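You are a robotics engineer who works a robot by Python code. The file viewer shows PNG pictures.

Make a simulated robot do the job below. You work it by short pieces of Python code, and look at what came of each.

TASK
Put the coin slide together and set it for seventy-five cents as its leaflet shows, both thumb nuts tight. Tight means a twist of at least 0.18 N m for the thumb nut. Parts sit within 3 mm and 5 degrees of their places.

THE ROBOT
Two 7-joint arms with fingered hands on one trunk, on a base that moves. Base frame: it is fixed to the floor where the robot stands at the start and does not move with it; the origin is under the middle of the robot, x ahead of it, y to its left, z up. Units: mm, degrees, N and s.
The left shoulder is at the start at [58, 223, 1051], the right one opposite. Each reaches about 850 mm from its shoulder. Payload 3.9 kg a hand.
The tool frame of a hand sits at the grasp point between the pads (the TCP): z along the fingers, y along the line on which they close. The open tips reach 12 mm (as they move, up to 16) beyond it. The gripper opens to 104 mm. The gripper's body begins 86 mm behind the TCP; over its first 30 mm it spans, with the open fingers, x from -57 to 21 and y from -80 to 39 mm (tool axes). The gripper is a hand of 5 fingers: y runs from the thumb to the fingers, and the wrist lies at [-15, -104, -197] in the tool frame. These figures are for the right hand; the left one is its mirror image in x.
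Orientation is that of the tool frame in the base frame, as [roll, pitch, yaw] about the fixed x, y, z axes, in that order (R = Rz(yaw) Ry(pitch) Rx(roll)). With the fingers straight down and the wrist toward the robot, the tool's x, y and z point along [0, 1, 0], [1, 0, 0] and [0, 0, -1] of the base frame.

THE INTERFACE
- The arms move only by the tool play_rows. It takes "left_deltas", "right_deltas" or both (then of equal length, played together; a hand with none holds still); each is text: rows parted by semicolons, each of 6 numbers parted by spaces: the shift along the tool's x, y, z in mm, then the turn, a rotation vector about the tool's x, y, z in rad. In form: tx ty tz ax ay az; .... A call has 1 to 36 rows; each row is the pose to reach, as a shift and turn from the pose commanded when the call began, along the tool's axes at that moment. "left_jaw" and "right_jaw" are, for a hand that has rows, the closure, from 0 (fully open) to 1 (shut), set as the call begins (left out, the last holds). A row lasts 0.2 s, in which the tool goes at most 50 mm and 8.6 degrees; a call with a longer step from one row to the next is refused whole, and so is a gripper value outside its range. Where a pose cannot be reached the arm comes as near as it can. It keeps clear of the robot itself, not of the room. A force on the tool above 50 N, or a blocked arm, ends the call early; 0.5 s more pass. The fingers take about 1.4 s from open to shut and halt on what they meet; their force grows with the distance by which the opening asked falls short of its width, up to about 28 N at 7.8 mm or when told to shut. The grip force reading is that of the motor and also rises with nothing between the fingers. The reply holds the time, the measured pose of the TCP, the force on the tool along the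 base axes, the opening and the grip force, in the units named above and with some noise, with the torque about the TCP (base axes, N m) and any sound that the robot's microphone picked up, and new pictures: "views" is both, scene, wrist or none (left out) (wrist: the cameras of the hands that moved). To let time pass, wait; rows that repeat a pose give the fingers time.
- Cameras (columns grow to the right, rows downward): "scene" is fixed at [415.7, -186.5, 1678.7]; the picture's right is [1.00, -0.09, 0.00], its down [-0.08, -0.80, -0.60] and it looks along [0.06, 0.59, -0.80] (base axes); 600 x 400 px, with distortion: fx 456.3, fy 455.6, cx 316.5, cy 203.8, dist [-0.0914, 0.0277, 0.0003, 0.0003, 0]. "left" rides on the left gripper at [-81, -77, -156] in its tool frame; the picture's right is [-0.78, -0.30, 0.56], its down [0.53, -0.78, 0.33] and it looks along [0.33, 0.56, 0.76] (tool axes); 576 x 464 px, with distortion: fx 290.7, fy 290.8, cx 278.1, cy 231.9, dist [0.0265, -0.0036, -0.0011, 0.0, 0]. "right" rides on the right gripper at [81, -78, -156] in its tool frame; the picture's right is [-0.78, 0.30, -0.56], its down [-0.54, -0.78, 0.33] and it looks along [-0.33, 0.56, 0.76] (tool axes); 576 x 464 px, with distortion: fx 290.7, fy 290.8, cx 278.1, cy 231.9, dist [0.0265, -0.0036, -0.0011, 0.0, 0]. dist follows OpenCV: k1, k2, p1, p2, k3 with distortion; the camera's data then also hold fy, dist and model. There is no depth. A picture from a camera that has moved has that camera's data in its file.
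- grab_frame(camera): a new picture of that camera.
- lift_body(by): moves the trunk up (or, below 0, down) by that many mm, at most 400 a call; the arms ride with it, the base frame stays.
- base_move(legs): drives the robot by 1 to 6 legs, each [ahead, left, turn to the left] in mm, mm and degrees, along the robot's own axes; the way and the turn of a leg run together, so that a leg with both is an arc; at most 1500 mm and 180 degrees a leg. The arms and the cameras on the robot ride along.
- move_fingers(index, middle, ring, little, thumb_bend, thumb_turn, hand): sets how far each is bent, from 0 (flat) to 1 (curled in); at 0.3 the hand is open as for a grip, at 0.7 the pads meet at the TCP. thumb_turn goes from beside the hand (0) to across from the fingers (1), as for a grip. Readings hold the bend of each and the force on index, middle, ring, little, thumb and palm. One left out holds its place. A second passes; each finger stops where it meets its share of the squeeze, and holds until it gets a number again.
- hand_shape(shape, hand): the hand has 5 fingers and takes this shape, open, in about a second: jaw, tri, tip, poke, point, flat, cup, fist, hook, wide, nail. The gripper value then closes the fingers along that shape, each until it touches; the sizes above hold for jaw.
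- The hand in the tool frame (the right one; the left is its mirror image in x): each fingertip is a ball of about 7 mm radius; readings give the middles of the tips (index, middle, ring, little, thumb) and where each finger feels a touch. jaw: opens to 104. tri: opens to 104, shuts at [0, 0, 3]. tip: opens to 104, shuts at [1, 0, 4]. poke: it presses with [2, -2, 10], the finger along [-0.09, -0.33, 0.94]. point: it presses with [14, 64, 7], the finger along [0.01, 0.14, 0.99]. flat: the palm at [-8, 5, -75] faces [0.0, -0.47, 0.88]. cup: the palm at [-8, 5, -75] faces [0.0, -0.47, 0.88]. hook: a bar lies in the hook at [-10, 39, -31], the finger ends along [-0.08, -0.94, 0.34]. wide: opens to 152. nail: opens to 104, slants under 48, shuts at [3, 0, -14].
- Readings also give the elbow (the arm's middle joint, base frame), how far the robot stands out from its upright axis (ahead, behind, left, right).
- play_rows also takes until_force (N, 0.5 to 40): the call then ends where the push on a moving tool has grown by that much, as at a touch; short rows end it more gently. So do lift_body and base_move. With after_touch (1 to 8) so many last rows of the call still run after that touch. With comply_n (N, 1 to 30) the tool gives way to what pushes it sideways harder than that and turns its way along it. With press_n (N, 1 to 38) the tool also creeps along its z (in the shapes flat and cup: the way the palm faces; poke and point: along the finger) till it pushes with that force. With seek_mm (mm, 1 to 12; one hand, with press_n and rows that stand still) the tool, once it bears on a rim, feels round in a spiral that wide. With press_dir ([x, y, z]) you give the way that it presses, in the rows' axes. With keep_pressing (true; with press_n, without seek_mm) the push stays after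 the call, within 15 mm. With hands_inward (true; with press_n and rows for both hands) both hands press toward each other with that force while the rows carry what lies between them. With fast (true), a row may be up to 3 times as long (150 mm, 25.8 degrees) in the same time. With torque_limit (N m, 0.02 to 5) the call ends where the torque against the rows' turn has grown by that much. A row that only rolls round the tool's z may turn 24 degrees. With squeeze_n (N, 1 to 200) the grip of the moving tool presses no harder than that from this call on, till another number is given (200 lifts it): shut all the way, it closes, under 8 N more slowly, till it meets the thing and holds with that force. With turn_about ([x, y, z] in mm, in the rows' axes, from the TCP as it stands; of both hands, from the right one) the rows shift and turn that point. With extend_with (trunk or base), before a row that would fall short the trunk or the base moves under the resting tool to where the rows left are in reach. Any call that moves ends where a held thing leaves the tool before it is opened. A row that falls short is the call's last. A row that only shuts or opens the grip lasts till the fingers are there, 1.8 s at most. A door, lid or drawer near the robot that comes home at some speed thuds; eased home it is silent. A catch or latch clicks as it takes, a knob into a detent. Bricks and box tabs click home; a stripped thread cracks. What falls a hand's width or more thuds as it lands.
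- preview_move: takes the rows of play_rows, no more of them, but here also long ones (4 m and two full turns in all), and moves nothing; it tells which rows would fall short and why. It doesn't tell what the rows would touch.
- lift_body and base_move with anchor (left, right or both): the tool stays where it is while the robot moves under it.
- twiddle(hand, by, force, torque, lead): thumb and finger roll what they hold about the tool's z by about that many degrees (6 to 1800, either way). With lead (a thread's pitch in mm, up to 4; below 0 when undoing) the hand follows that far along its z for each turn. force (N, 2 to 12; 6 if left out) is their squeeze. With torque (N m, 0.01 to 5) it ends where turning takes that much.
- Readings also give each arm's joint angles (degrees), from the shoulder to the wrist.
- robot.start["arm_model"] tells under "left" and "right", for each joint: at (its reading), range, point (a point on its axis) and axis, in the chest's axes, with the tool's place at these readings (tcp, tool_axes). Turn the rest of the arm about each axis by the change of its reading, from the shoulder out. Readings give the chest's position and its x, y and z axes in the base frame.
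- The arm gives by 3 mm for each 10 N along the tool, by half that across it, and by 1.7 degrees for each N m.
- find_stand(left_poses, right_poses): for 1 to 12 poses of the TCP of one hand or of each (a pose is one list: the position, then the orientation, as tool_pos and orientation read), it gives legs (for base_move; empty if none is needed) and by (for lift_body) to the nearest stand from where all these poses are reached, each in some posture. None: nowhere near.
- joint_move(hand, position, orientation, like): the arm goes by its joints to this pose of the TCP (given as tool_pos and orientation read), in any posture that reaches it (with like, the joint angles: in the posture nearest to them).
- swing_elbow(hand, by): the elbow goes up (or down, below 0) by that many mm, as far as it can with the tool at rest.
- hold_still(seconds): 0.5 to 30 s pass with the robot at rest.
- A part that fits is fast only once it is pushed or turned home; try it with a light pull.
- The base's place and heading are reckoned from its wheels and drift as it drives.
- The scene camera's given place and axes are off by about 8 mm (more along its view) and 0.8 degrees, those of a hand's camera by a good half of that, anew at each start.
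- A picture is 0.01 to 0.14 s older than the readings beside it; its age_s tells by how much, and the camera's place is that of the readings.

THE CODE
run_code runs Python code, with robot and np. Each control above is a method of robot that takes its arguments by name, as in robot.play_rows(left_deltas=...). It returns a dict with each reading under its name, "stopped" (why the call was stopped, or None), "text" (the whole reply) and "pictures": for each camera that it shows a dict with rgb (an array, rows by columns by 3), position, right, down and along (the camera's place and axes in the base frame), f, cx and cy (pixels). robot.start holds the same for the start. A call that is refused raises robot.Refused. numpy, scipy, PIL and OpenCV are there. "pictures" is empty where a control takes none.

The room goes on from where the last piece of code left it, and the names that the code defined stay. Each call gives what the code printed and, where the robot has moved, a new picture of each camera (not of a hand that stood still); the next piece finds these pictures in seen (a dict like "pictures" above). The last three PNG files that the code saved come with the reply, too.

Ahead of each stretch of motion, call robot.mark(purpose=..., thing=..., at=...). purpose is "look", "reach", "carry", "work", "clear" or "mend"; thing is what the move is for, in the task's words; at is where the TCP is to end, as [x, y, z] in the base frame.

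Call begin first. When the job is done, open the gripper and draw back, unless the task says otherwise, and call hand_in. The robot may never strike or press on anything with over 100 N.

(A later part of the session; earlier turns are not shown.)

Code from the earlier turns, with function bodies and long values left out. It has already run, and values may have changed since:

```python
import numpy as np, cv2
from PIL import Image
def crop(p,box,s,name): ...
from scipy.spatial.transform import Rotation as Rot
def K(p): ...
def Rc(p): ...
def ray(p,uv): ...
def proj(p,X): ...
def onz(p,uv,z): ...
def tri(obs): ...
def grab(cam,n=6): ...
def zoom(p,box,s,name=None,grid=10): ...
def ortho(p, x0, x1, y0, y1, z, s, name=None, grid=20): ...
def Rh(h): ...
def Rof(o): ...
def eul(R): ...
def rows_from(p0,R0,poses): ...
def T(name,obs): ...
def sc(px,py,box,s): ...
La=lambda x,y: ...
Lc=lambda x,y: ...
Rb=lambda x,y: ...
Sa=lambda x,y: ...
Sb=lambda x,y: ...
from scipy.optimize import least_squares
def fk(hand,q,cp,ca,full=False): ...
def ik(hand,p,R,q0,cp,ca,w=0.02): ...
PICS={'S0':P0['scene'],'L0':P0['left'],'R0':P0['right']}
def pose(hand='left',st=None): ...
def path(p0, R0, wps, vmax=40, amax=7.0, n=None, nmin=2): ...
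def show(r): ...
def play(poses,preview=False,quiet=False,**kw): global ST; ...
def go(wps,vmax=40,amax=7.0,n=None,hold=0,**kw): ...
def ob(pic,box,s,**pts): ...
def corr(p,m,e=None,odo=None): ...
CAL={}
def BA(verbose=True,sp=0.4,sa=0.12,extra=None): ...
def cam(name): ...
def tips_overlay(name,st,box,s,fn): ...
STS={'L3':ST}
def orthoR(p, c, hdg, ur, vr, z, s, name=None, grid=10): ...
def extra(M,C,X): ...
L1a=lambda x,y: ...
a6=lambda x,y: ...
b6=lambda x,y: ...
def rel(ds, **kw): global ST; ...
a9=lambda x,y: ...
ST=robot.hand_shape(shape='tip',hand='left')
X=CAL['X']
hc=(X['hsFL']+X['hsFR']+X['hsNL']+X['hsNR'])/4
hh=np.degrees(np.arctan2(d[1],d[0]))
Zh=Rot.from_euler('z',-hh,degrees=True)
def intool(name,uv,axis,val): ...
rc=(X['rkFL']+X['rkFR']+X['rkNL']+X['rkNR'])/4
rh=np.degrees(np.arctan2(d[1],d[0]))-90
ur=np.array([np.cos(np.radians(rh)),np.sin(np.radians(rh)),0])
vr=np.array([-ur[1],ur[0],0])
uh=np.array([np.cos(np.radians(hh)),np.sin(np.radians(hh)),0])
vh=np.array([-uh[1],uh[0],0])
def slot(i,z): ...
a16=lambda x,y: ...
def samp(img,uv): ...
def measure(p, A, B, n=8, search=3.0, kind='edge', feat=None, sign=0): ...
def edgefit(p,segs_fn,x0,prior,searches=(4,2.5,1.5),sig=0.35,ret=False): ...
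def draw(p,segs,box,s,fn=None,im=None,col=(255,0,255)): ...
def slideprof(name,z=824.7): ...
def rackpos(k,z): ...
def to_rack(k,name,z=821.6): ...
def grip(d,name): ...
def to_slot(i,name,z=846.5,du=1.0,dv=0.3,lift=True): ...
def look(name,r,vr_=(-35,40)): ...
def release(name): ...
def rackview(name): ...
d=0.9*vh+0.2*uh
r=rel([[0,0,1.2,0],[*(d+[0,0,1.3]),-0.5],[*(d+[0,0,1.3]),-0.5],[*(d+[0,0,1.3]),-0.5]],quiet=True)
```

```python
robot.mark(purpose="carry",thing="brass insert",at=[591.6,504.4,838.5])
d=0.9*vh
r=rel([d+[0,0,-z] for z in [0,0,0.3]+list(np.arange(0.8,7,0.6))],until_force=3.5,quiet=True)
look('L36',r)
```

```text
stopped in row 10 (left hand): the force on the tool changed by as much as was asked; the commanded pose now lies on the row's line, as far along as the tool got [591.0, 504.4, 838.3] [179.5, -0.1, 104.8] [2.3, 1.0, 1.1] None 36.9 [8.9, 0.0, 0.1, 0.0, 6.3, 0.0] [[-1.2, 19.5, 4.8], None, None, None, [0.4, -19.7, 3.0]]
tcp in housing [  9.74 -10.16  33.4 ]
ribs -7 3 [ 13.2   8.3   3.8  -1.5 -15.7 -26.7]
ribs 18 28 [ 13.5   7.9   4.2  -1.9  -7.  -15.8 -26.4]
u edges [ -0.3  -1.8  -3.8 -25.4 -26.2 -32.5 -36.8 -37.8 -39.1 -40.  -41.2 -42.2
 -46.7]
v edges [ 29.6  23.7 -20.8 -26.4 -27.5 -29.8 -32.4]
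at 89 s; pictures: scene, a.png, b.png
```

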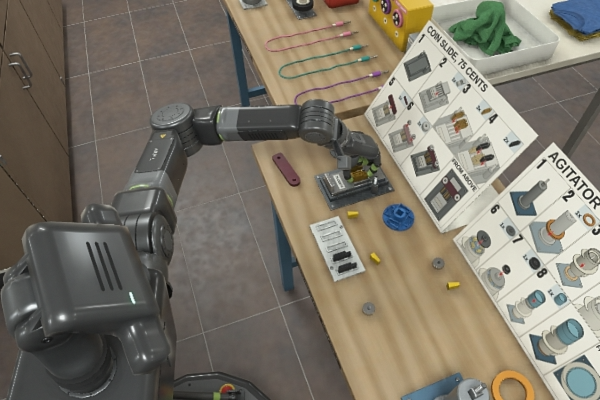

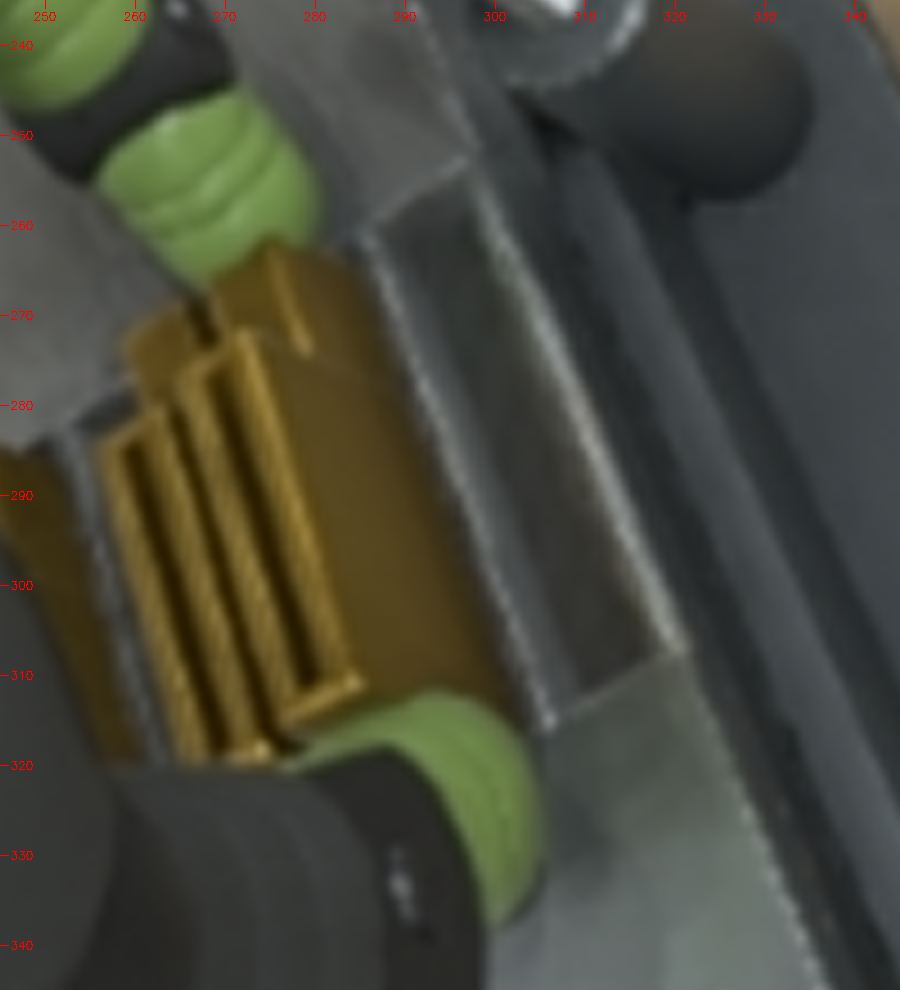

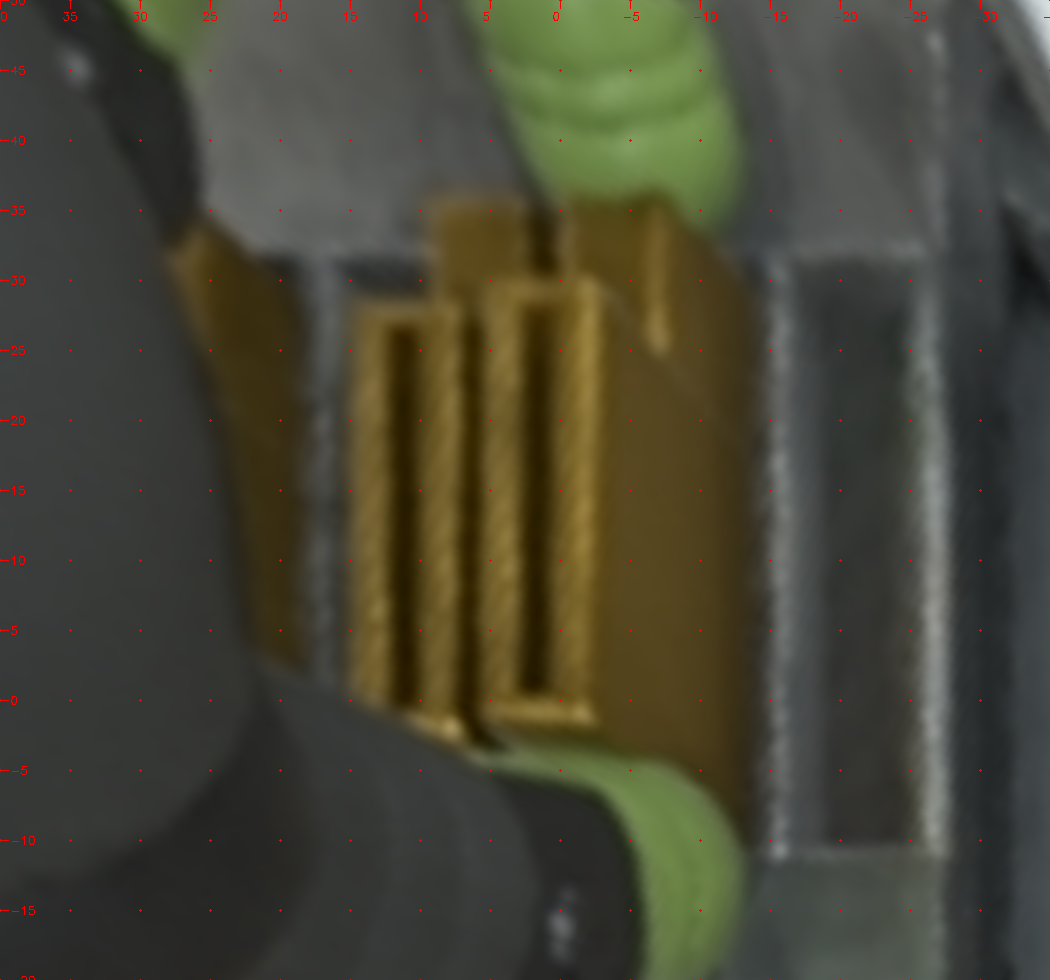

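```python
r=rel([0.7*uh,0.7*uh+[0,0,-0.4]],quiet=True)
print(r['left_tool_pos'],r['left_wrist_force'])
release('L37')
```

```text
[591.1, 504.3, 838.3] [2.0, 1.3, 1.7]
released [591.3, 504.8, 838.3] 52.2 [0.1, -0.1, 1.3]
at 91 s; pictures: scene, left, c.png
```

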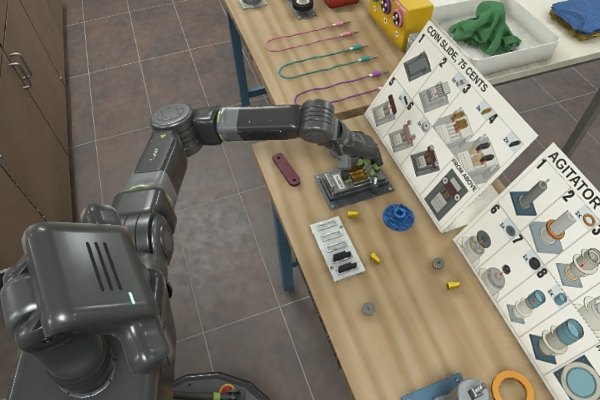

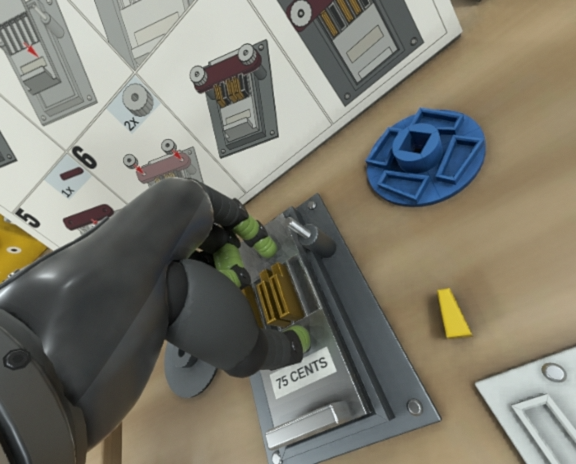

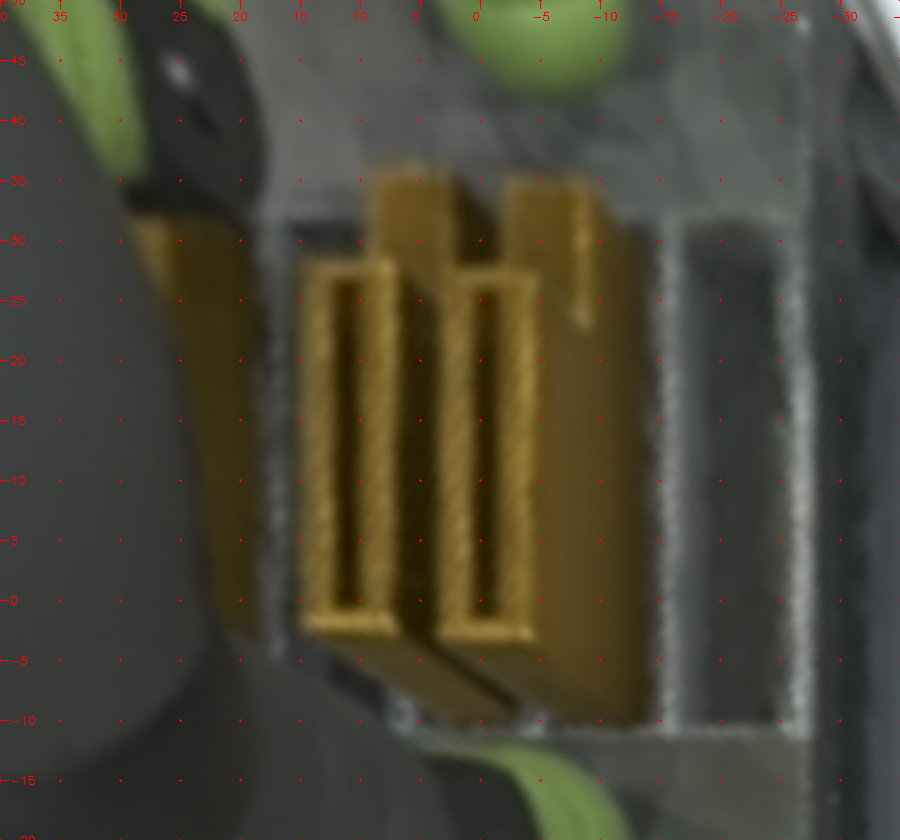

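```python
# mean camera mount in the tool frame
names=[n for n in STS if n in PICS]
CM=np.mean([pose('left',STS[n])[1].T@(cam_['position']-pose('left',STS[n])[0]) for n in names for cam_ in [corr(PICS[n],CAL['M']['L'])]],0)
RM=Rot.from_matrix([pose('left',STS[n])[1].T@Rc(corr(PICS[n],CAL['M']['L'])).T for n in names]).mean().as_matrix()
print(CM)
def toolof(p):
    R=Rc(p).T@RM.T; return p['position']-R@CM,R
def moved(p,x):
    # x: shift of the TCP (3), small turn about it (3, degrees)
    t,R=toolof(p); D=Rot.from_rotvec(np.radians(x[3:6])).as_matrix(); q=dict(p)
    q['position']=t+x[:3]+D@(p['position']-t); q['right'],q['down'],q['along']=(D@Rc(p).T).T; return q
HANDPOLY=np.array([(0,275),(100,215),(165,172),(215,178),(258,210),(288,245),(292,270),(312,320),(318,350),(305,378),(245,385),(190,350),(150,400),(110,464),(0,464)],np.int32)
def vis(p,A,B,poly=HANDPOLY,n=40):
    t=np.linspace(0,1,n);P=A+np.outer(t,B-A);uv=proj(p,P)
    ok=np.array([6<u<570 and 6<v<458 and cv2.pointPolygonTest(poly,(float(u),float(v)),False)<0 for u,v in uv])
    best=(0,0);s=None
    for i,o in enumerate(list(ok)+[False]):
        if o and s is None: s=i
        if not o and s is not None:
            if i-s>best[1]-best[0]: best=(s,i)
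            s=None
    if best[1]-best[0]<4: return None
    return P[best[0]],P[best[1]-1]
def locate(name,segs,prior=(1.5,1.5,1.5,.12,.12,.12),searches=(4,2,1.5),poly=HANDPOLY):
    p0=corr(PICS[name],CAL['M']['L']); x=np.zeros(6)
    sg=[(*v,o) for A,B,o in segs for v in [vis(p0,np.array(A),np.array(B),poly)] if v is not None]
    for s in searches:
        p=moved(p0,x); Ms=[measure(p,a,b,search=s,**o) for a,b,o in sg]
        P=np.vstack([a+np.outer([m[0] for m in M],b-a) for (a,b,o),M in zip(sg,Ms) if M]); U=np.array([m[1] for M in Ms for m in M]);N=np.array([m[2] for M in Ms for m in M])
        f=lambda x:np.r_[((proj(moved(p0,x),P)-U)*N).sum(1)/0.35,x/prior]
        so=least_squares(f,x,loss='soft_l1',f_scale=1.5);x=so.x
    p=moved(p0,x); CAL['C'][name]=p
    res=[round(float(np.median([(proj(p,a+m[0]*(b-a))[0]-m[1])@m[2] for m in M])),2) if M else None for (a,b,o),M in zip(sg,Ms)]
    return p,x,res,np.sqrt(np.diag(np.linalg.inv(so.jac.T@so.jac)))
Rp=lambda u,v,z:np.array([*(rc+u*ur+v*vr)[:2],z])
Zr=Rot.from_euler('z',-rh,degrees=True)
print({n:np.round(Zr.apply(X[n]-rc),2) for n in X if n[:2]=='rk'})
bl=dict(n=10,feat=(-1,0,1.))
RACK=[(X['rkFL'],X['rkFR'],bl),(X['rkFR'],X['rkNR'],bl),(X['rkNR'],X['rkNL'],bl)]
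for n in ['L13','L14','L15','L22','L23','L24','L30','L31']:
    p,x,res,sd=locate(n,RACK); t,R=toolof(p)
    print(n,'fit',np.round(Zr.apply(t-rc*[1,1,0]),1),'read',np.round(Zr.apply(pose('left',STS[n])[0]-rc*[1,1,0]),1),np.round(x,2),res,np.round(sd[:3],2))
draw(p,RACK,(200,180,440,400),5,'a.png');
```

```text
[ -82.12242292  -79.02714228 -156.63251773]
{'rkFL': array([36.11, 75.64,  0.  ]), 'rkFR': array([ 35.61, -75.78,   0.  ]), 'rkNL': array([-36.11,  75.78,   0.  ]), 'rkNR': array([-35.61, -75.64,   0.  ])}
L13 fit [7.000e-01 5.860e+01 8.418e+02] read [2.000e-01 6.030e+01 8.452e+02] [ 2.08 -1.87 -2.63  0.    0.    0.12] [0.0, -0.05, -0.01] [0.16 0.15 0.38]
L14 fit [  1.5  60.2 816.8] read [-4.000e-01  6.040e+01  8.203e+02] [ 2.87 -0.9  -3.96  0.01 -0.    0.16] [0.05, 0.01, 0.09] [0.16 0.11 0.33]
L15 fit [  1.7  60.4 818.4] read [2.000e-01 6.140e+01 8.194e+02] [ 1.95 -1.17 -2.75  0.03  0.    0.05] [0.02, 0.0, 0.05] [0.15 0.11 0.33]
L22 fit [  3.8  30.3 818.1] read [  2.5  30.6 820.3] [ 3.22  0.19 -3.87  0.    0.01  0.09] [0.01, -0.02, -0.04] [0.14 0.07 0.33]
L23 fit [  1.7  29.4 819.5] read [-2.000e-01  3.080e+01  8.232e+02] [ 1.85  0.24 -2.74 -0.    0.01  0.06] [0.0, -0.0, -0.01] [0.14 0.07 0.33]
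L24 fit [  1.5  28.7 825.2] read [ -1.3  30.2 827.9] [ 3.16 -0.78 -2.78  0.    0.01  0.05] [0.01, -0.02, 0.01] [0.14 0.08 0.34]
L30 fit [  1.6  -1.7 820.7] read [-7.000e-01 -8.000e-01  8.247e+02] [ 2.3  -0.34 -3.83 -0.01  0.02  0.08] [0.02, 0.0, 0.0] [0.13 0.08 0.33]
L31 fit [2.800e+00 3.000e-01 8.176e+02] read [5.000e-01 8.000e-01 8.206e+02] [ 2.27  1.05 -3.37 -0.01  0.02  0.05] [0.01, -0.01, 0.12] [0.13 0.08 0.32]
at 91 s; pictures: a.png
```

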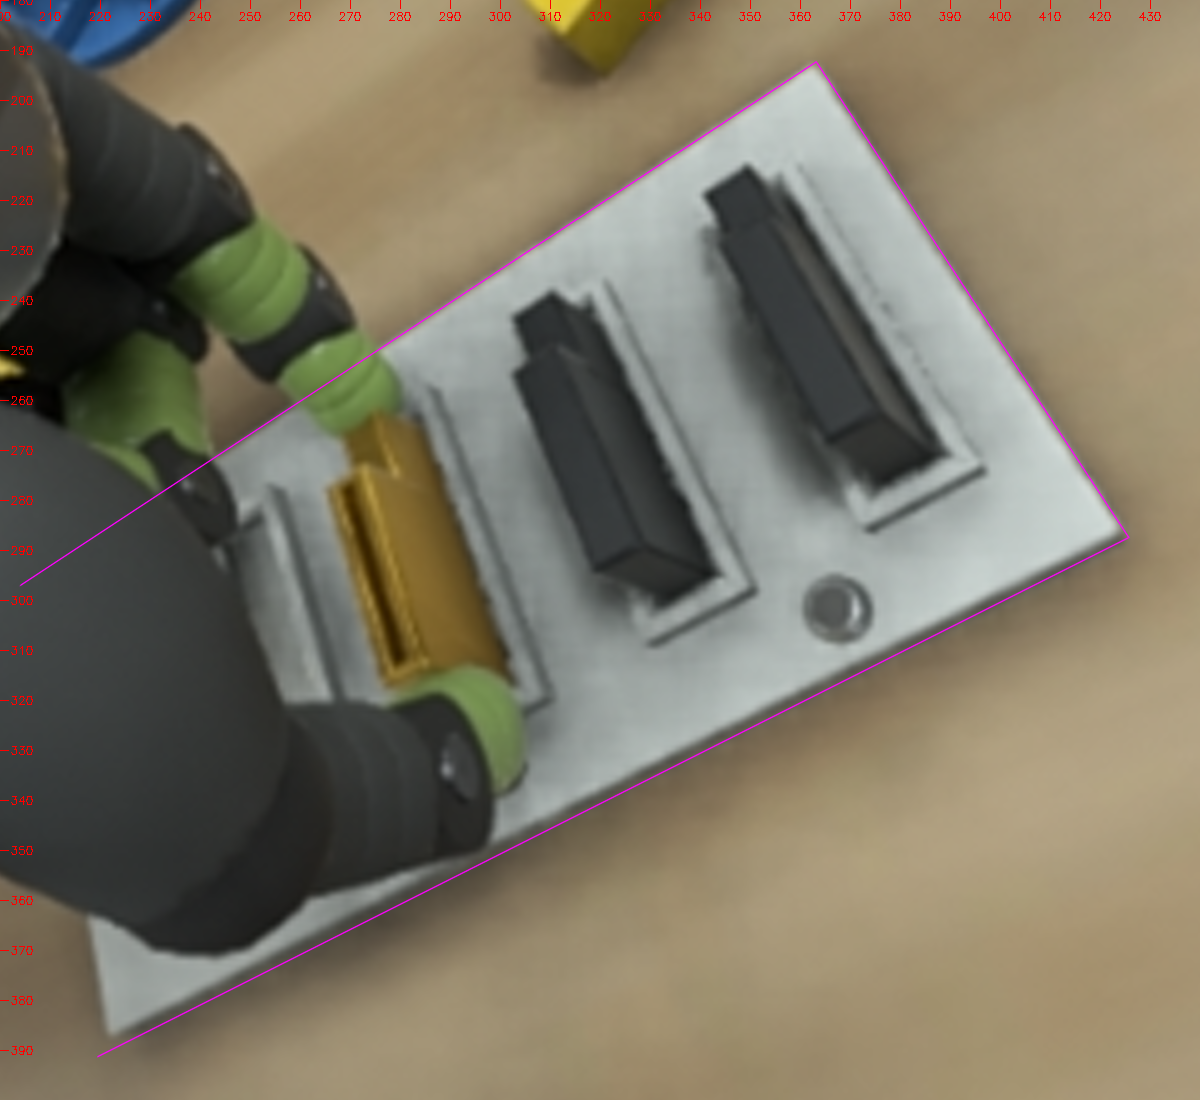

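```python
gy=dict(n=10,feat=(.33,.33,.33))
RACK=[(X['rkFL'],X['rkFR'],gy),(X['rkFR'],X['rkNR'],gy),(X['rkNR'],X['rkNL'],gy)]
np.set_printoptions(suppress=True)
for n in ['L13','L14','L15','L22','L23','L24','L30','L31']:
    p,x,res,sd=locate(n,RACK); t,R=toolof(p)
    print(n,'fit',np.round(Zr.apply(t-rc*[1,1,0]),1),'read',np.round(Zr.apply(pose('left',STS[n])[0]-rc*[1,1,0]),1),np.round(x,2),res,np.round(sd[:3],2))
draw(p,RACK,(200,180,440,400),5,'a.png');
Hp=lambda u,v,z:np.array([*(hc+u*uh+v*vh)[:2],z])
print({n:np.round(Zh.apply(X[n]-hc),2) for n in X if n[:2]=='hp'})
ZS=825.0;U0=0.0;V0=0.7
def slide_segs(ribs=(-16,-26.7),dz=0):
    lb=dict(n=6,feat=(.33,.33,.33)); S_=lambda u,v:Hp(U0+u,V0+v,ZS)
    sg=[(S_(-32.3,21),S_(-32.3,-21),lb),(S_(-46.3,21),S_(-46.3,-21),lb),(S_(-33.5,22.2),S_(-45,22.2),dict(lb,n=3)),(S_(-33.5,-22.2),S_(-45,-22.2),dict(lb,n=3))]
    sg+=[(S_(-8,v),S_(29,v),dict(n=5,kind='ridge')) for v in ribs]
    pe=dict(n=8,feat=(-1,0,1.))
    sg+=[(Hp(-80,-55.4,802.8),Hp(80,-55.4,802.8),pe),(Hp(83.4,-53,802.8),Hp(83.4,-38,802.8),dict(pe,n=3)),(Hp(-83.4,-53,802.8),Hp(-83.4,40,802.8),dict(n=8,feat=(.33,.33,.33)))]
    return sg
for n in ['L16','L17','L18','L19','L20','L21','L25','L26','L27','L28','L29','L32','L33','L34','L35','L36','L37']:
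    p,x,res,sd=locate(n,slide_segs(ribs=(-26.7,))); t,R=toolof(p)
    print(n,'fit',np.round(Zh.apply(t-hc*[1,1,0]),1),'read',np.round(Zh.apply(pose('left',STS[n])[0]-hc*[1,1,0]),1),np.round(x[3:],2),res)
draw(p,slide_segs(),(230,180,460,464),4,'b.png');
```

```text
L13 fit [ -1.   59.3 844.9] read [  0.2  60.3 845.2] [ 0.26 -1.59  0.42 -0.01 -0.02  0.12] [0.01, 0.0, -0.04] [0.16 0.15 0.38]
L14 fit [ -0.3  61.1 819.9] read [ -0.4  60.4 820.3] [ 0.83 -0.53 -0.89  0.   -0.01  0.14] [-0.02, 0.0, -0.06] [0.16 0.12 0.34]
L15 fit [ -0.   61.2 821.2] read [  0.2  61.4 819.4] [ 0.05 -0.85  0.03  0.01 -0.03  0.05] [0.0, -0.05, 0.03] [0.16 0.12 0.34]
L22 fit [  2.1  30.5 821.1] read [  2.5  30.6 820.3] [ 1.52 -0.02 -0.93  0.    0.    0.05] [0.0, -0.05, 0.01] [0.14 0.08 0.33]
L23 fit [  0.1  29.7 822.3] read [ -0.2  30.8 823.2] [ 0.18  0.02  0.04 -0.01 -0.01  0.04] [-0.01, 0.0, -0.0] [0.14 0.08 0.33]
L24 fit [ -0.1  28.9 828.1] read [ -1.3  30.2 827.9] [ 1.51 -1.04  0.06 -0.01 -0.01 -0.  ] [-0.01, -0.01, 0.01] [0.14 0.09 0.34]
L30 fit [ -0.3  -2.2 823.8] read [ -0.7  -0.8 824.7] [ 0.62 -1.23 -0.75 -0.02  0.    0.06] [0.01, -0.01, 0.03] [0.13 0.09 0.33]
L31 fit [  1.1  -0.  820.5] read [  0.5   0.8 820.6] [ 0.68  0.25 -0.47 -0.01  0.    0.05] [-0.0, -0.0, 0.01] [0.13 0.08 0.33]
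{'hpFL': array([82.86, 55.45, -2.06]), 'hpFR': array([ 83.4 , -55.66,  -2.06]), 'hpNL': array([-83.68,  54.66,  -2.06]), 'hpNR': array([-83.33, -55.9 ,  -2.06])}
L16 fit [ 12.7  22.7 847.6] read [ 13.2  23.  849.2] [-0.04  0.48  0.02] [0.03, -0.31, -0.15, -0.69, -1.33, 0.05, -0.14, -0.31]
L17 fit [ 10.7  23.1 840.7] read [ 10.5  22.9 841.5] [0.04 0.66 0.08] [0.03, -0.32, -0.23, -0.35, -0.85, -0.13, -0.02, -0.67]
L18 fit [ 11.   23.  837.9] read [  9.4  23.  837.8] [0.03 0.58 0.03] [0.04, -0.37, -0.17, -0.3, -0.85, -0.05, -0.05, -0.33]
L19 fit [ 12.4  23.  837.7] read [ 10.4  23.7 838.7] [0.   0.68 0.04] [0.07, -0.41, -0.29, -0.31, -1.05, -0.03, -0.06, -0.2]
L20 fit [ 12.2  23.1 837.7] read [ 10.1  23.9 838.7] [ 0.02  0.62 -0.07] [0.05, -0.38, -0.25, -0.36, -0.94, -0.2, 0.0, -0.2]
L21 fit [ 12.2  23.  837.1] read [ 10.2  23.8 838.3] [ 0.01  0.6  -0.06] [0.06, -0.35, -0.15, -0.32, -0.99, -0.08, -0.03, -0.34]
L25 fit [ 13.2   0.6 848.8] read [ 12.3   1.9 848. ] [-0.14  1.2   0.03] [0.17, -0.44, None, None, -0.49, 0.19, -0.3, -0.07]
L26 fit [ 10.4  -0.2 843.1] read [  9.5  -0.7 844.2] [-0.08  0.68 -0.03] [-0.06, -0.36, -0.53, -0.8, -1.15, -0.06, -0.1, -0.33]
L27 fit [ 10.5  -0.1 842.6] read [  9.5  -0.6 843.9] [-0.05  0.69 -0.04] [-0.05, -0.36, -0.54, -0.72, -1.21, -0.12, -0.03, -0.34]
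L28 fit [ 12.3   0.2 837.8] read [ 10.9   0.6 838.3] [-0.07  0.85  0.12] [-0.02, -0.5, -0.95, -0.82, -1.48, -0.12, -0.03, -0.94]
L29 fit [ 12.9   0.7 838.1] read [ 12.1   1.1 837.7] [-0.03  0.6   0.02] [-0.06, -0.33, -0.28, -0.6, -1.26, -0.14, -0.08, -0.26]
L32 fit [ 12.3 -10.5 846. ] read [ 11.7  -9.9 845.5] [-0.14  0.85  0.08] [-0.1, -0.5, -1.19, -1.1, -1.11, -0.06, -0.08, -0.91]
L33 fit [ 10.3 -11.2 843. ] read [ 10.7 -10.6 841.8] [-0.11  1.06  0.02] [0.15, -0.41, None, None, -0.75, 0.31, -0.41, -0.06]
L34 fit [ 10.4 -12.1 838.9] read [  9.7 -11.4 840.7] [-0.03  0.46 -0.03] [-0.47, -0.25, -0.6, -1.25, -0.11, -0.08, -0.35]
L35 fit [ 10.8 -12.5 841.9] read [ 10.4 -12.1 840.8] [-0.11  1.1  -0.  ] [0.16, -0.41, None, None, -0.69, 0.25, -0.44, -0.06]
L36 fit [ 10.1 -10.3 839.6] read [  9.7 -10.2 838.3] [-0.1   1.23  0.01] [0.16, -0.43, None, None, -0.53, 0.28, -0.42, -0.06]
L37 fit [ 10.5 -10.1 838.8] read [ 10.1  -9.9 838.3] [-0.03  1.15  0.06] [0.02, -0.48, -1.79, -1.5, -1.15, -0.09, -0.18, -0.57]
at 91 s; pictures: a.png, b.png
```

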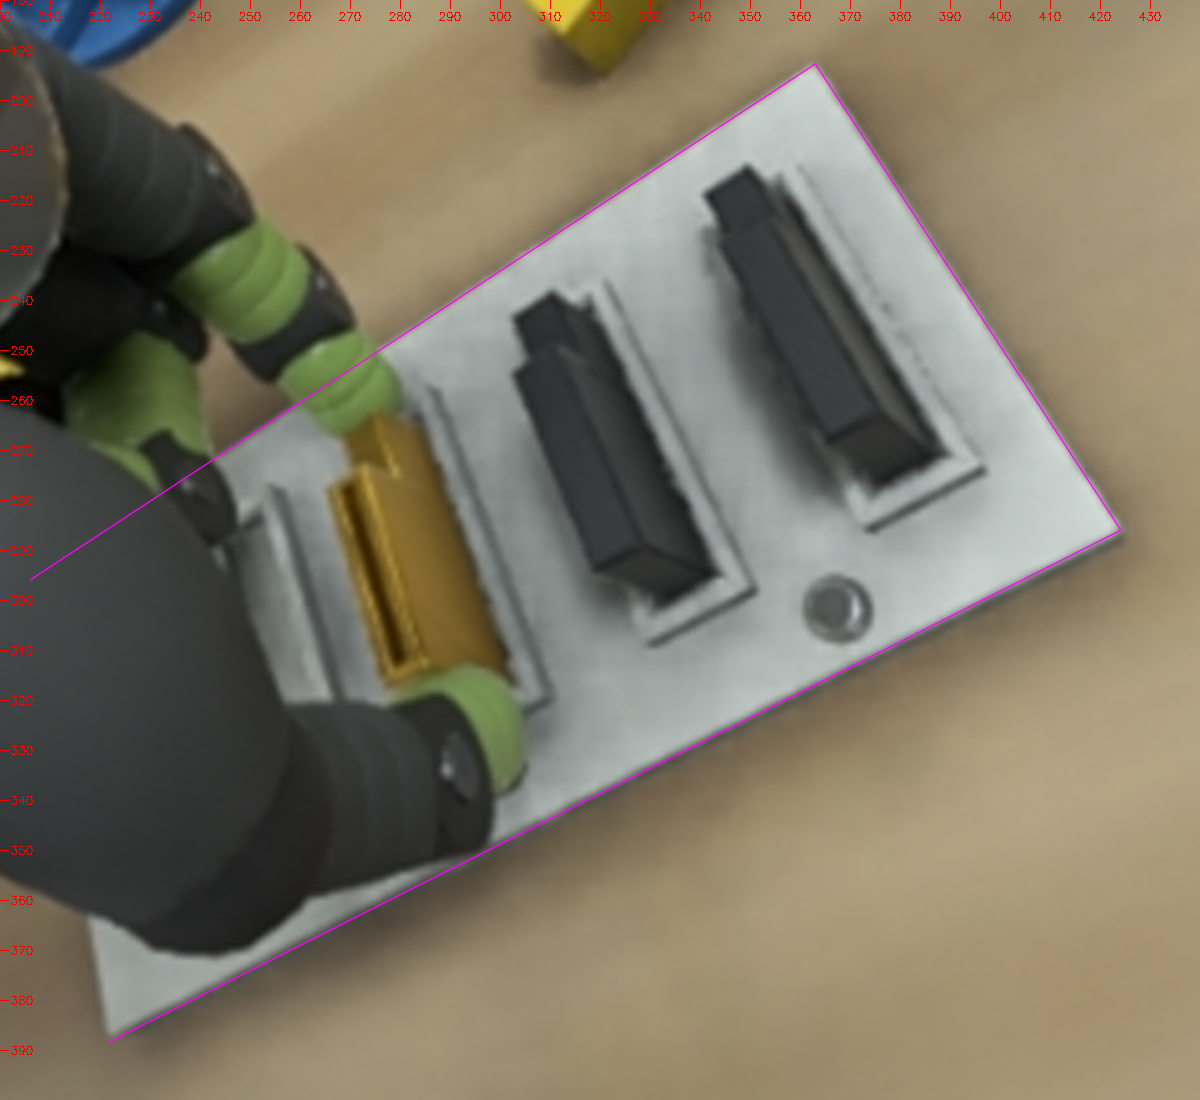

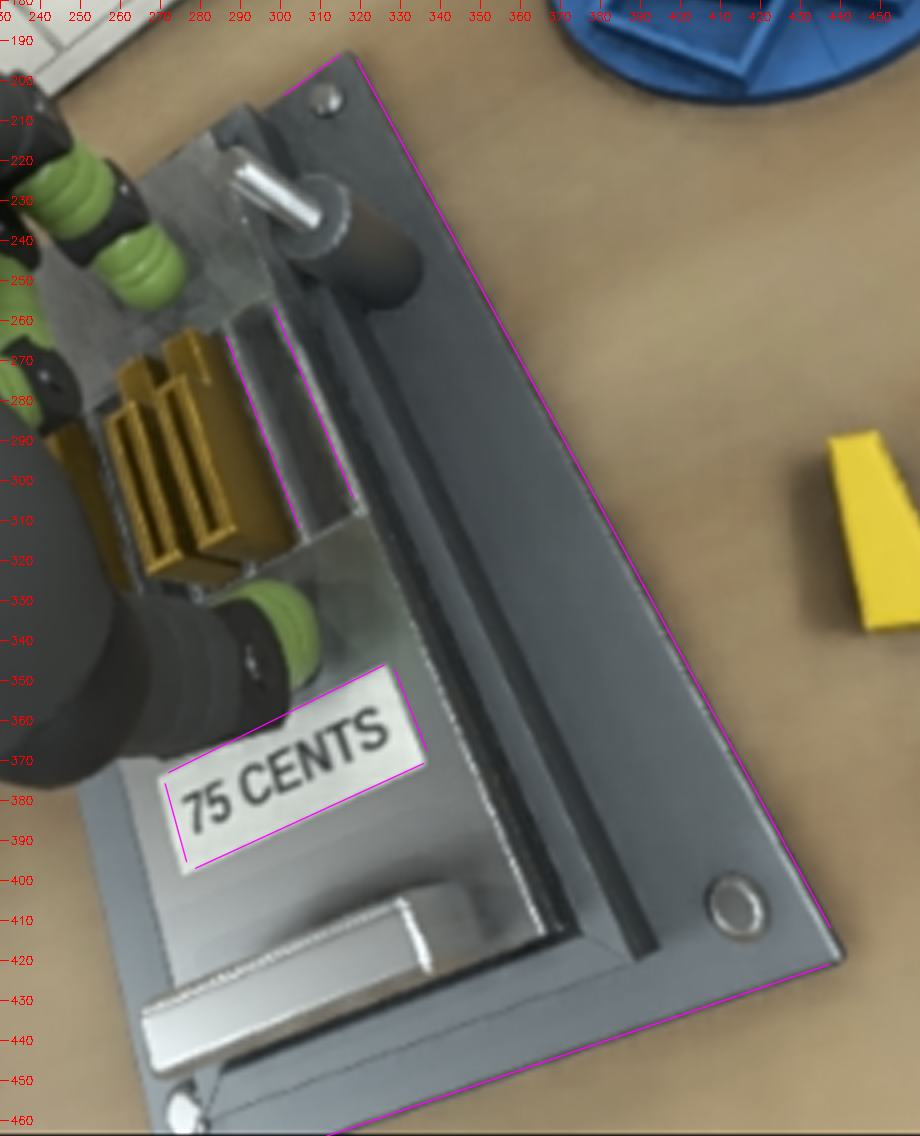

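```python
def rackfit(name,k):
    p,x,res,sd=locate(name,RACK); t,R=toolof(p); q=Zr.apply(t-rc*[1,1,0]); print('fit',np.round(q,1),res)
    return q
to_rack(4,'L38',z=821.5)
q=rackfit('L38',4);rackview('L38')
```

```text
None [520.8, 304.2, 822.5] [-179.9, 0.1, 105.4] [-0.01, 0.3, 0.0] 54.1 None
tcp in rack [ -0.76 -30.15  17.01]
fit [  0.5 -30.2 822.3] [-0.0, -0.0, 0.01]
at 95 s; pictures: scene, left, b.png
```

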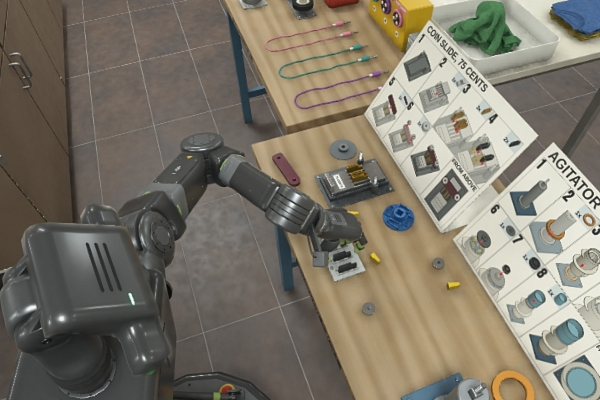

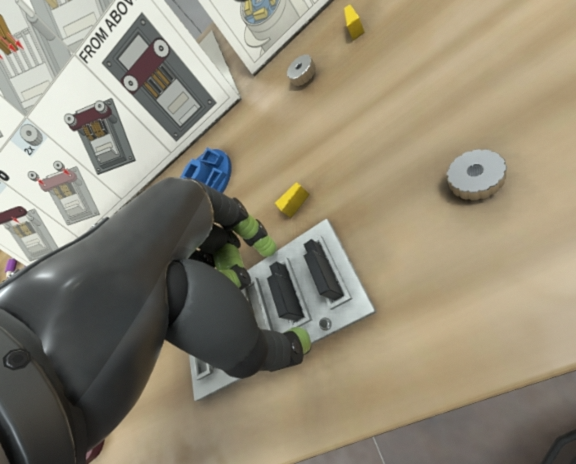

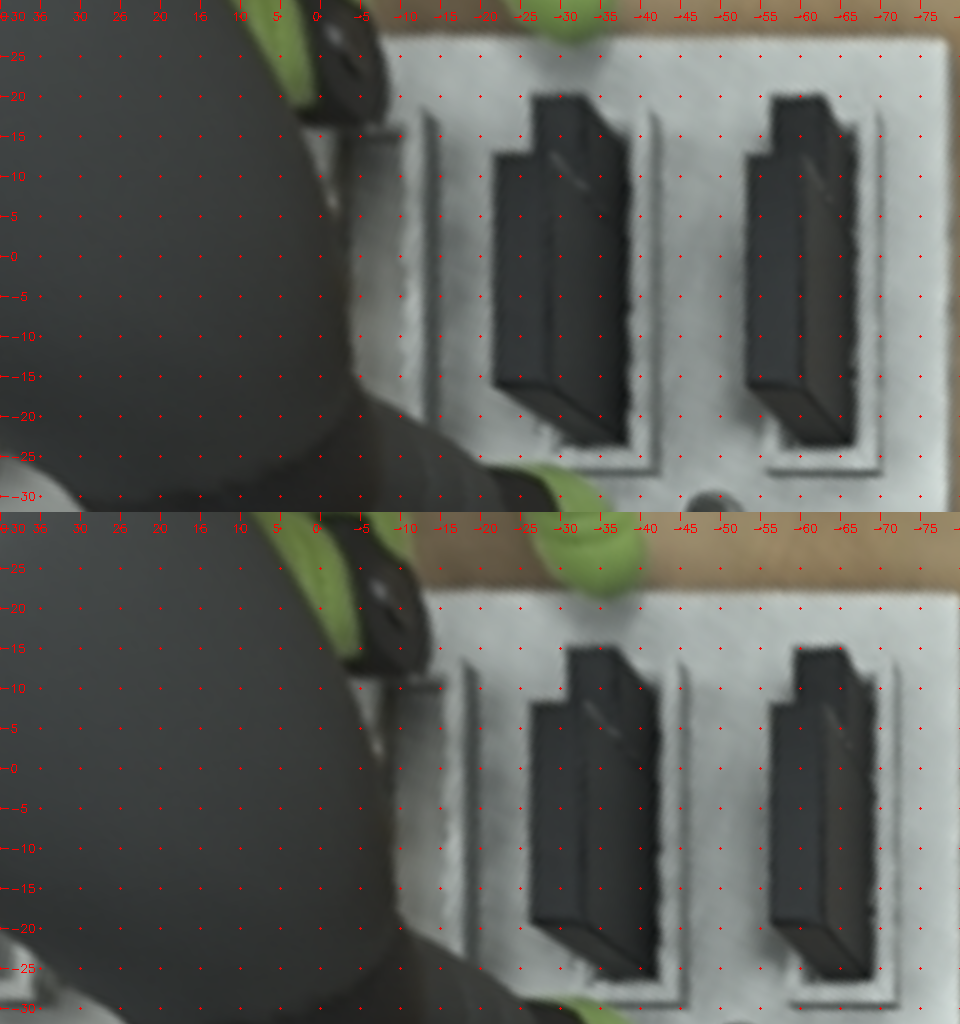

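```python
r=rel([[0,0,0]],left_jaw=1.0,squeeze_n=8,quiet=True)
print('grip',r['left_tool_pos'],r['left_wrist_force'],r['left_gripper_width'],r['left_finger forces'],r.get('left_touch'))
PICS['L39']=grab('left',6);STS['L39']=ST
q=rackfit('L39',4)
if 30<r['left_gripper_width']<40:
    p0,R0=pose(); t=slot(2,862)+0.8*uh
    robot.mark(purpose="carry",thing="black insert",at=[float(v) for v in t])
    q0=p0+[0,0,6]
    ps=[(p0+[0,0,2],R0),(q0,R0)]+path(q0,R0,[(q0+[2,3,26],R0),((p0+t)/2*[1,1,0]+[0,0,876],Rh(hh)),(t+[-2,-3,14],Rh(hh)),(t+[0,0,6],Rh(hh))],vmax=24)+[(t+[0,0,3],Rh(hh)),(t+[0,0,1],Rh(hh))]+[(t,Rh(hh))]*3
    r=play(ps,quiet=True); look('L40',r)
    Image.fromarray(np.hstack([(np.clip(zoom(PICS[n],(255,240,325,345),9)/255.,0,1)**0.6*255).astype(np.uint8) for n in ('L39','L40')])).save('c.png')
```

```text
grip [520.8, 304.3, 822.6] [-0.7, -0.4, 0.1] 36.2 [6.9, 0.0, 0.1, 0.0, 6.8, 0.1] [[0.3, 18.7, 2.9], None, None, None, [0.4, -20.5, 2.5]]
fit [  0.5 -30.1 822.5] [0.01, -0.01, -0.04]
None [588.9, 525.9, 860.7] [-179.7, 0.0, 104.9] [-0.5, -0.6, -0.4] [-0.11, -0.51, 0.23] 34.8 [7.2, 0.0, 0.0, 0.0, 7.2, 0.0] [[0.4, 19.0, 4.0], None, None, None, [0.4, -20.9, 3.3]]
tcp in housing [13.29 11.14 55.8 ]
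ribs -7 3 [ 25.9  17.4  10.2   5.1  -1.   -6.2 -15.1 -25.9 -34. ]
ribs 18 28 [ 16.1   5.    1.9  -6.4  -9.1 -14.9 -25.5 -33.8]
u edges [ 29.9  24.8  -4.6 -11.9 -12.9 -33.7 -38.  -39.  -40.3 -41.1 -42.4 -43.4
 -46.8 -47.9 -49. ]
v edges [ 30.1  24.   13.7 -20.3 -25.8 -26.8 -29.2 -30.4]
at 101 s; pictures: scene, left, a.png, b.png, c.png
```

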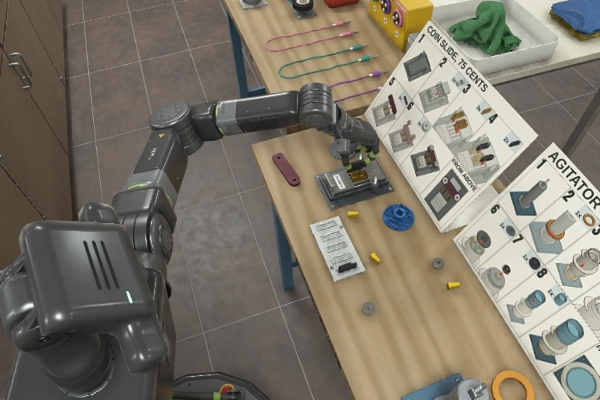

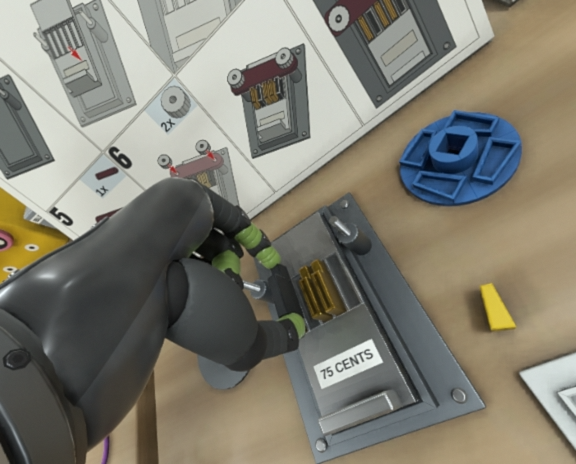

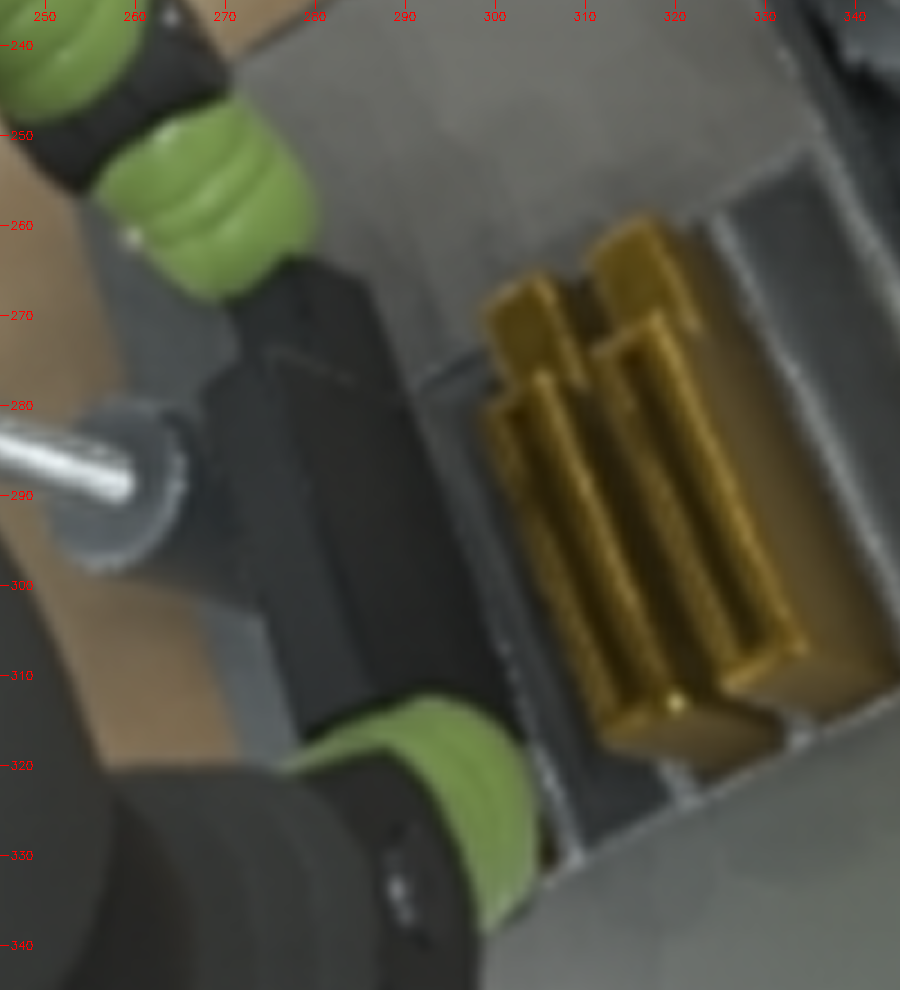

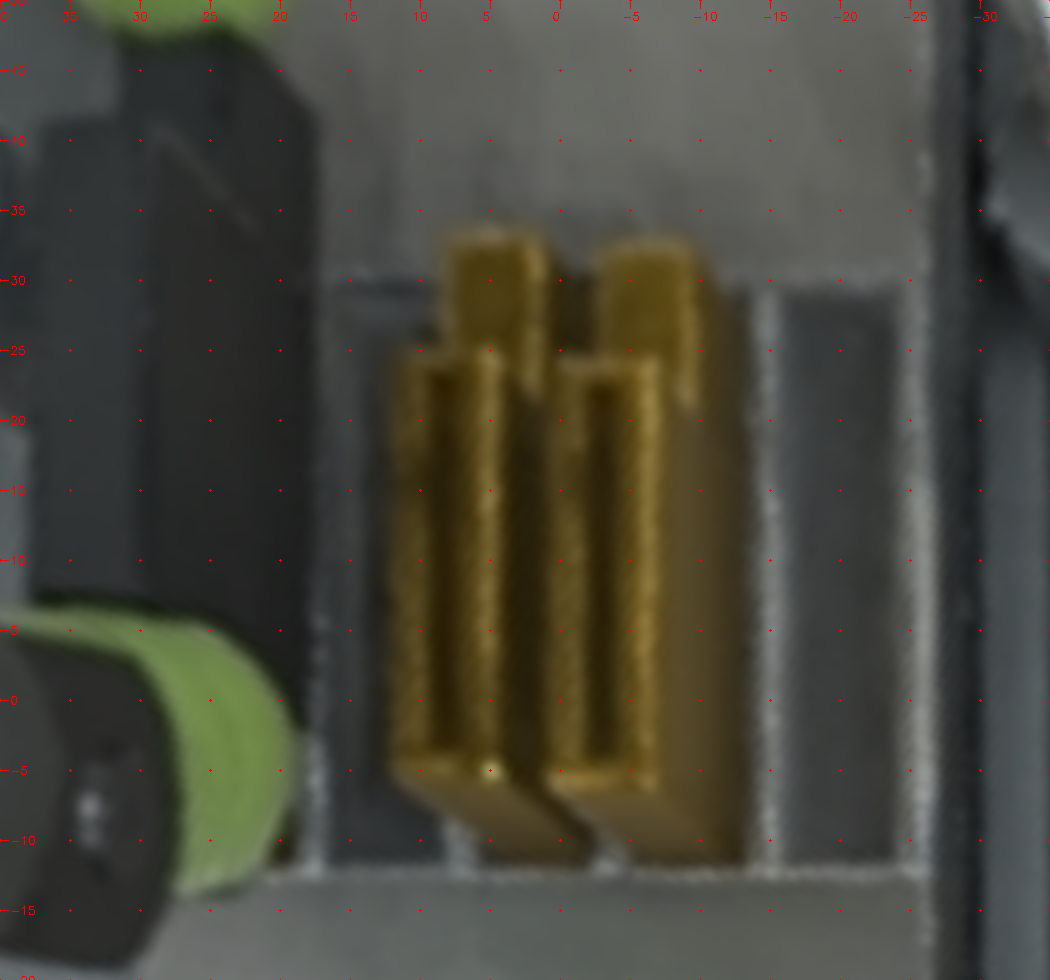

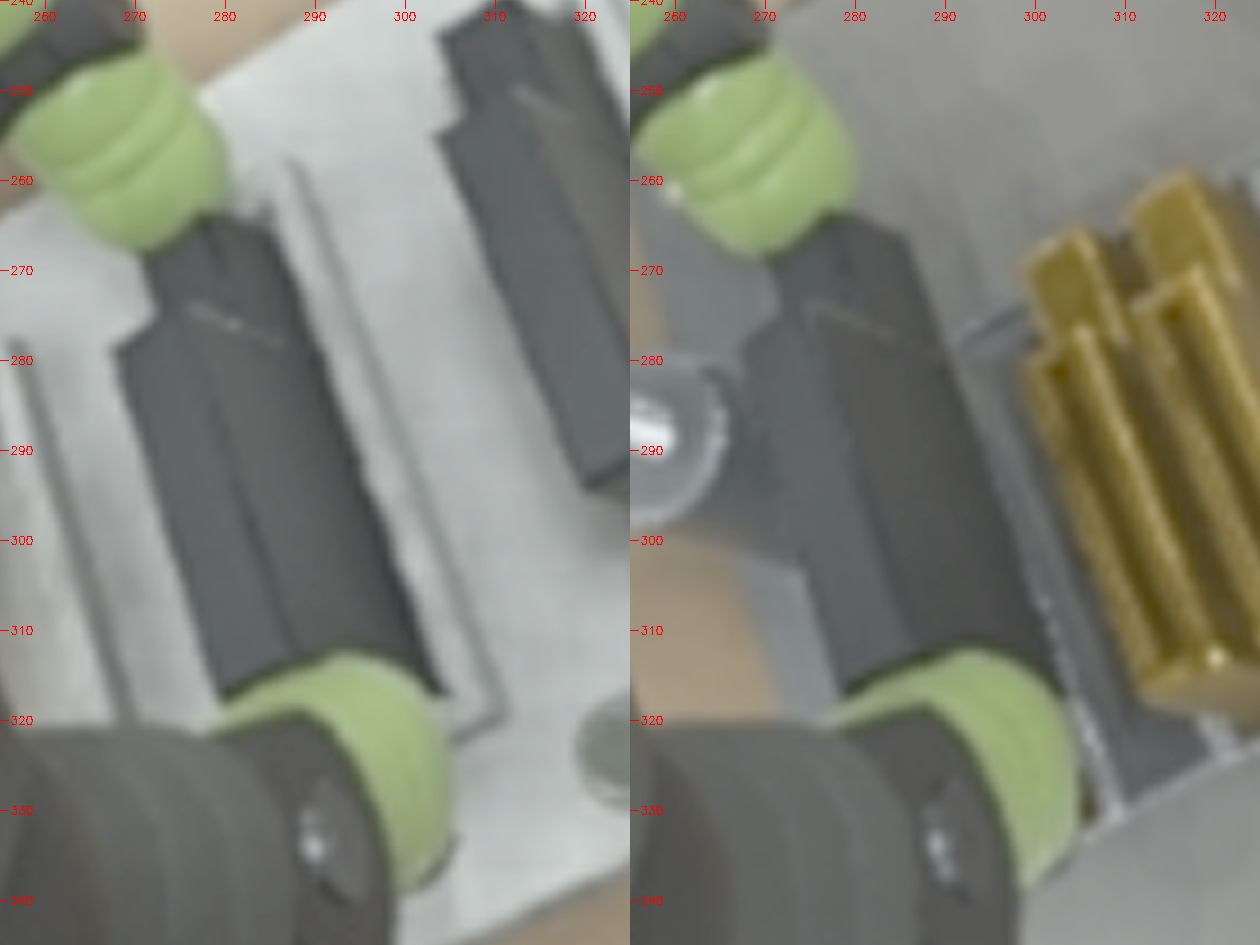

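```python
d=-2.2*uh-0.3*vh
r=rel([[*(d*f+[0,0,-z]),0.5*f] for f,z in [(0.7,1),(1,3.5),(1,7),(1,10.5),(1,13.3),(1,15.2),(1,16),(1,16),(1,16)]],until_force=3,quiet=True)
look('L41',r)
im=orthoR(cam('L41'),hc,hh,(-20,50),(-20,45),826,14,grid=5);Image.fromarray((np.clip(im/255.,0,1)**0.6*255).astype(np.uint8)).save('b.png')
```

```text
None [586.6, 524.4, 845.8] [-179.7, 0.2, 105.4] [-0.2, 0.1, 0.2] [0.4, 0.14, -0.14] 34.8 [7.1, 0.0, 0.1, 0.0, 7.2, 0.0] [[-0.2, 18.6, 4.5], None, None, None, [-0.4, -20.6, 2.9]]
tcp in housing [10.68 10.29 40.9 ]
ribs -7 3 [ 29.6   9.5   4.6  -1.6  -6.7 -16.3 -27.2]
ribs 18 28 [ 29.1   9.7   4.6  -1.7  -7.  -10.2 -16.1 -26.5]
u edges [ 26.2 -11.4 -12.3 -33.2 -37.5 -38.4 -39.7 -40.6 -41.7 -42.8 -46.2 -47.3
 -48.4]
v edges [ 28.8  22.6 -21.4 -27.1 -28.1 -30.6 -31.8]
at 103 s; pictures: scene, left, a.png, b.png
```

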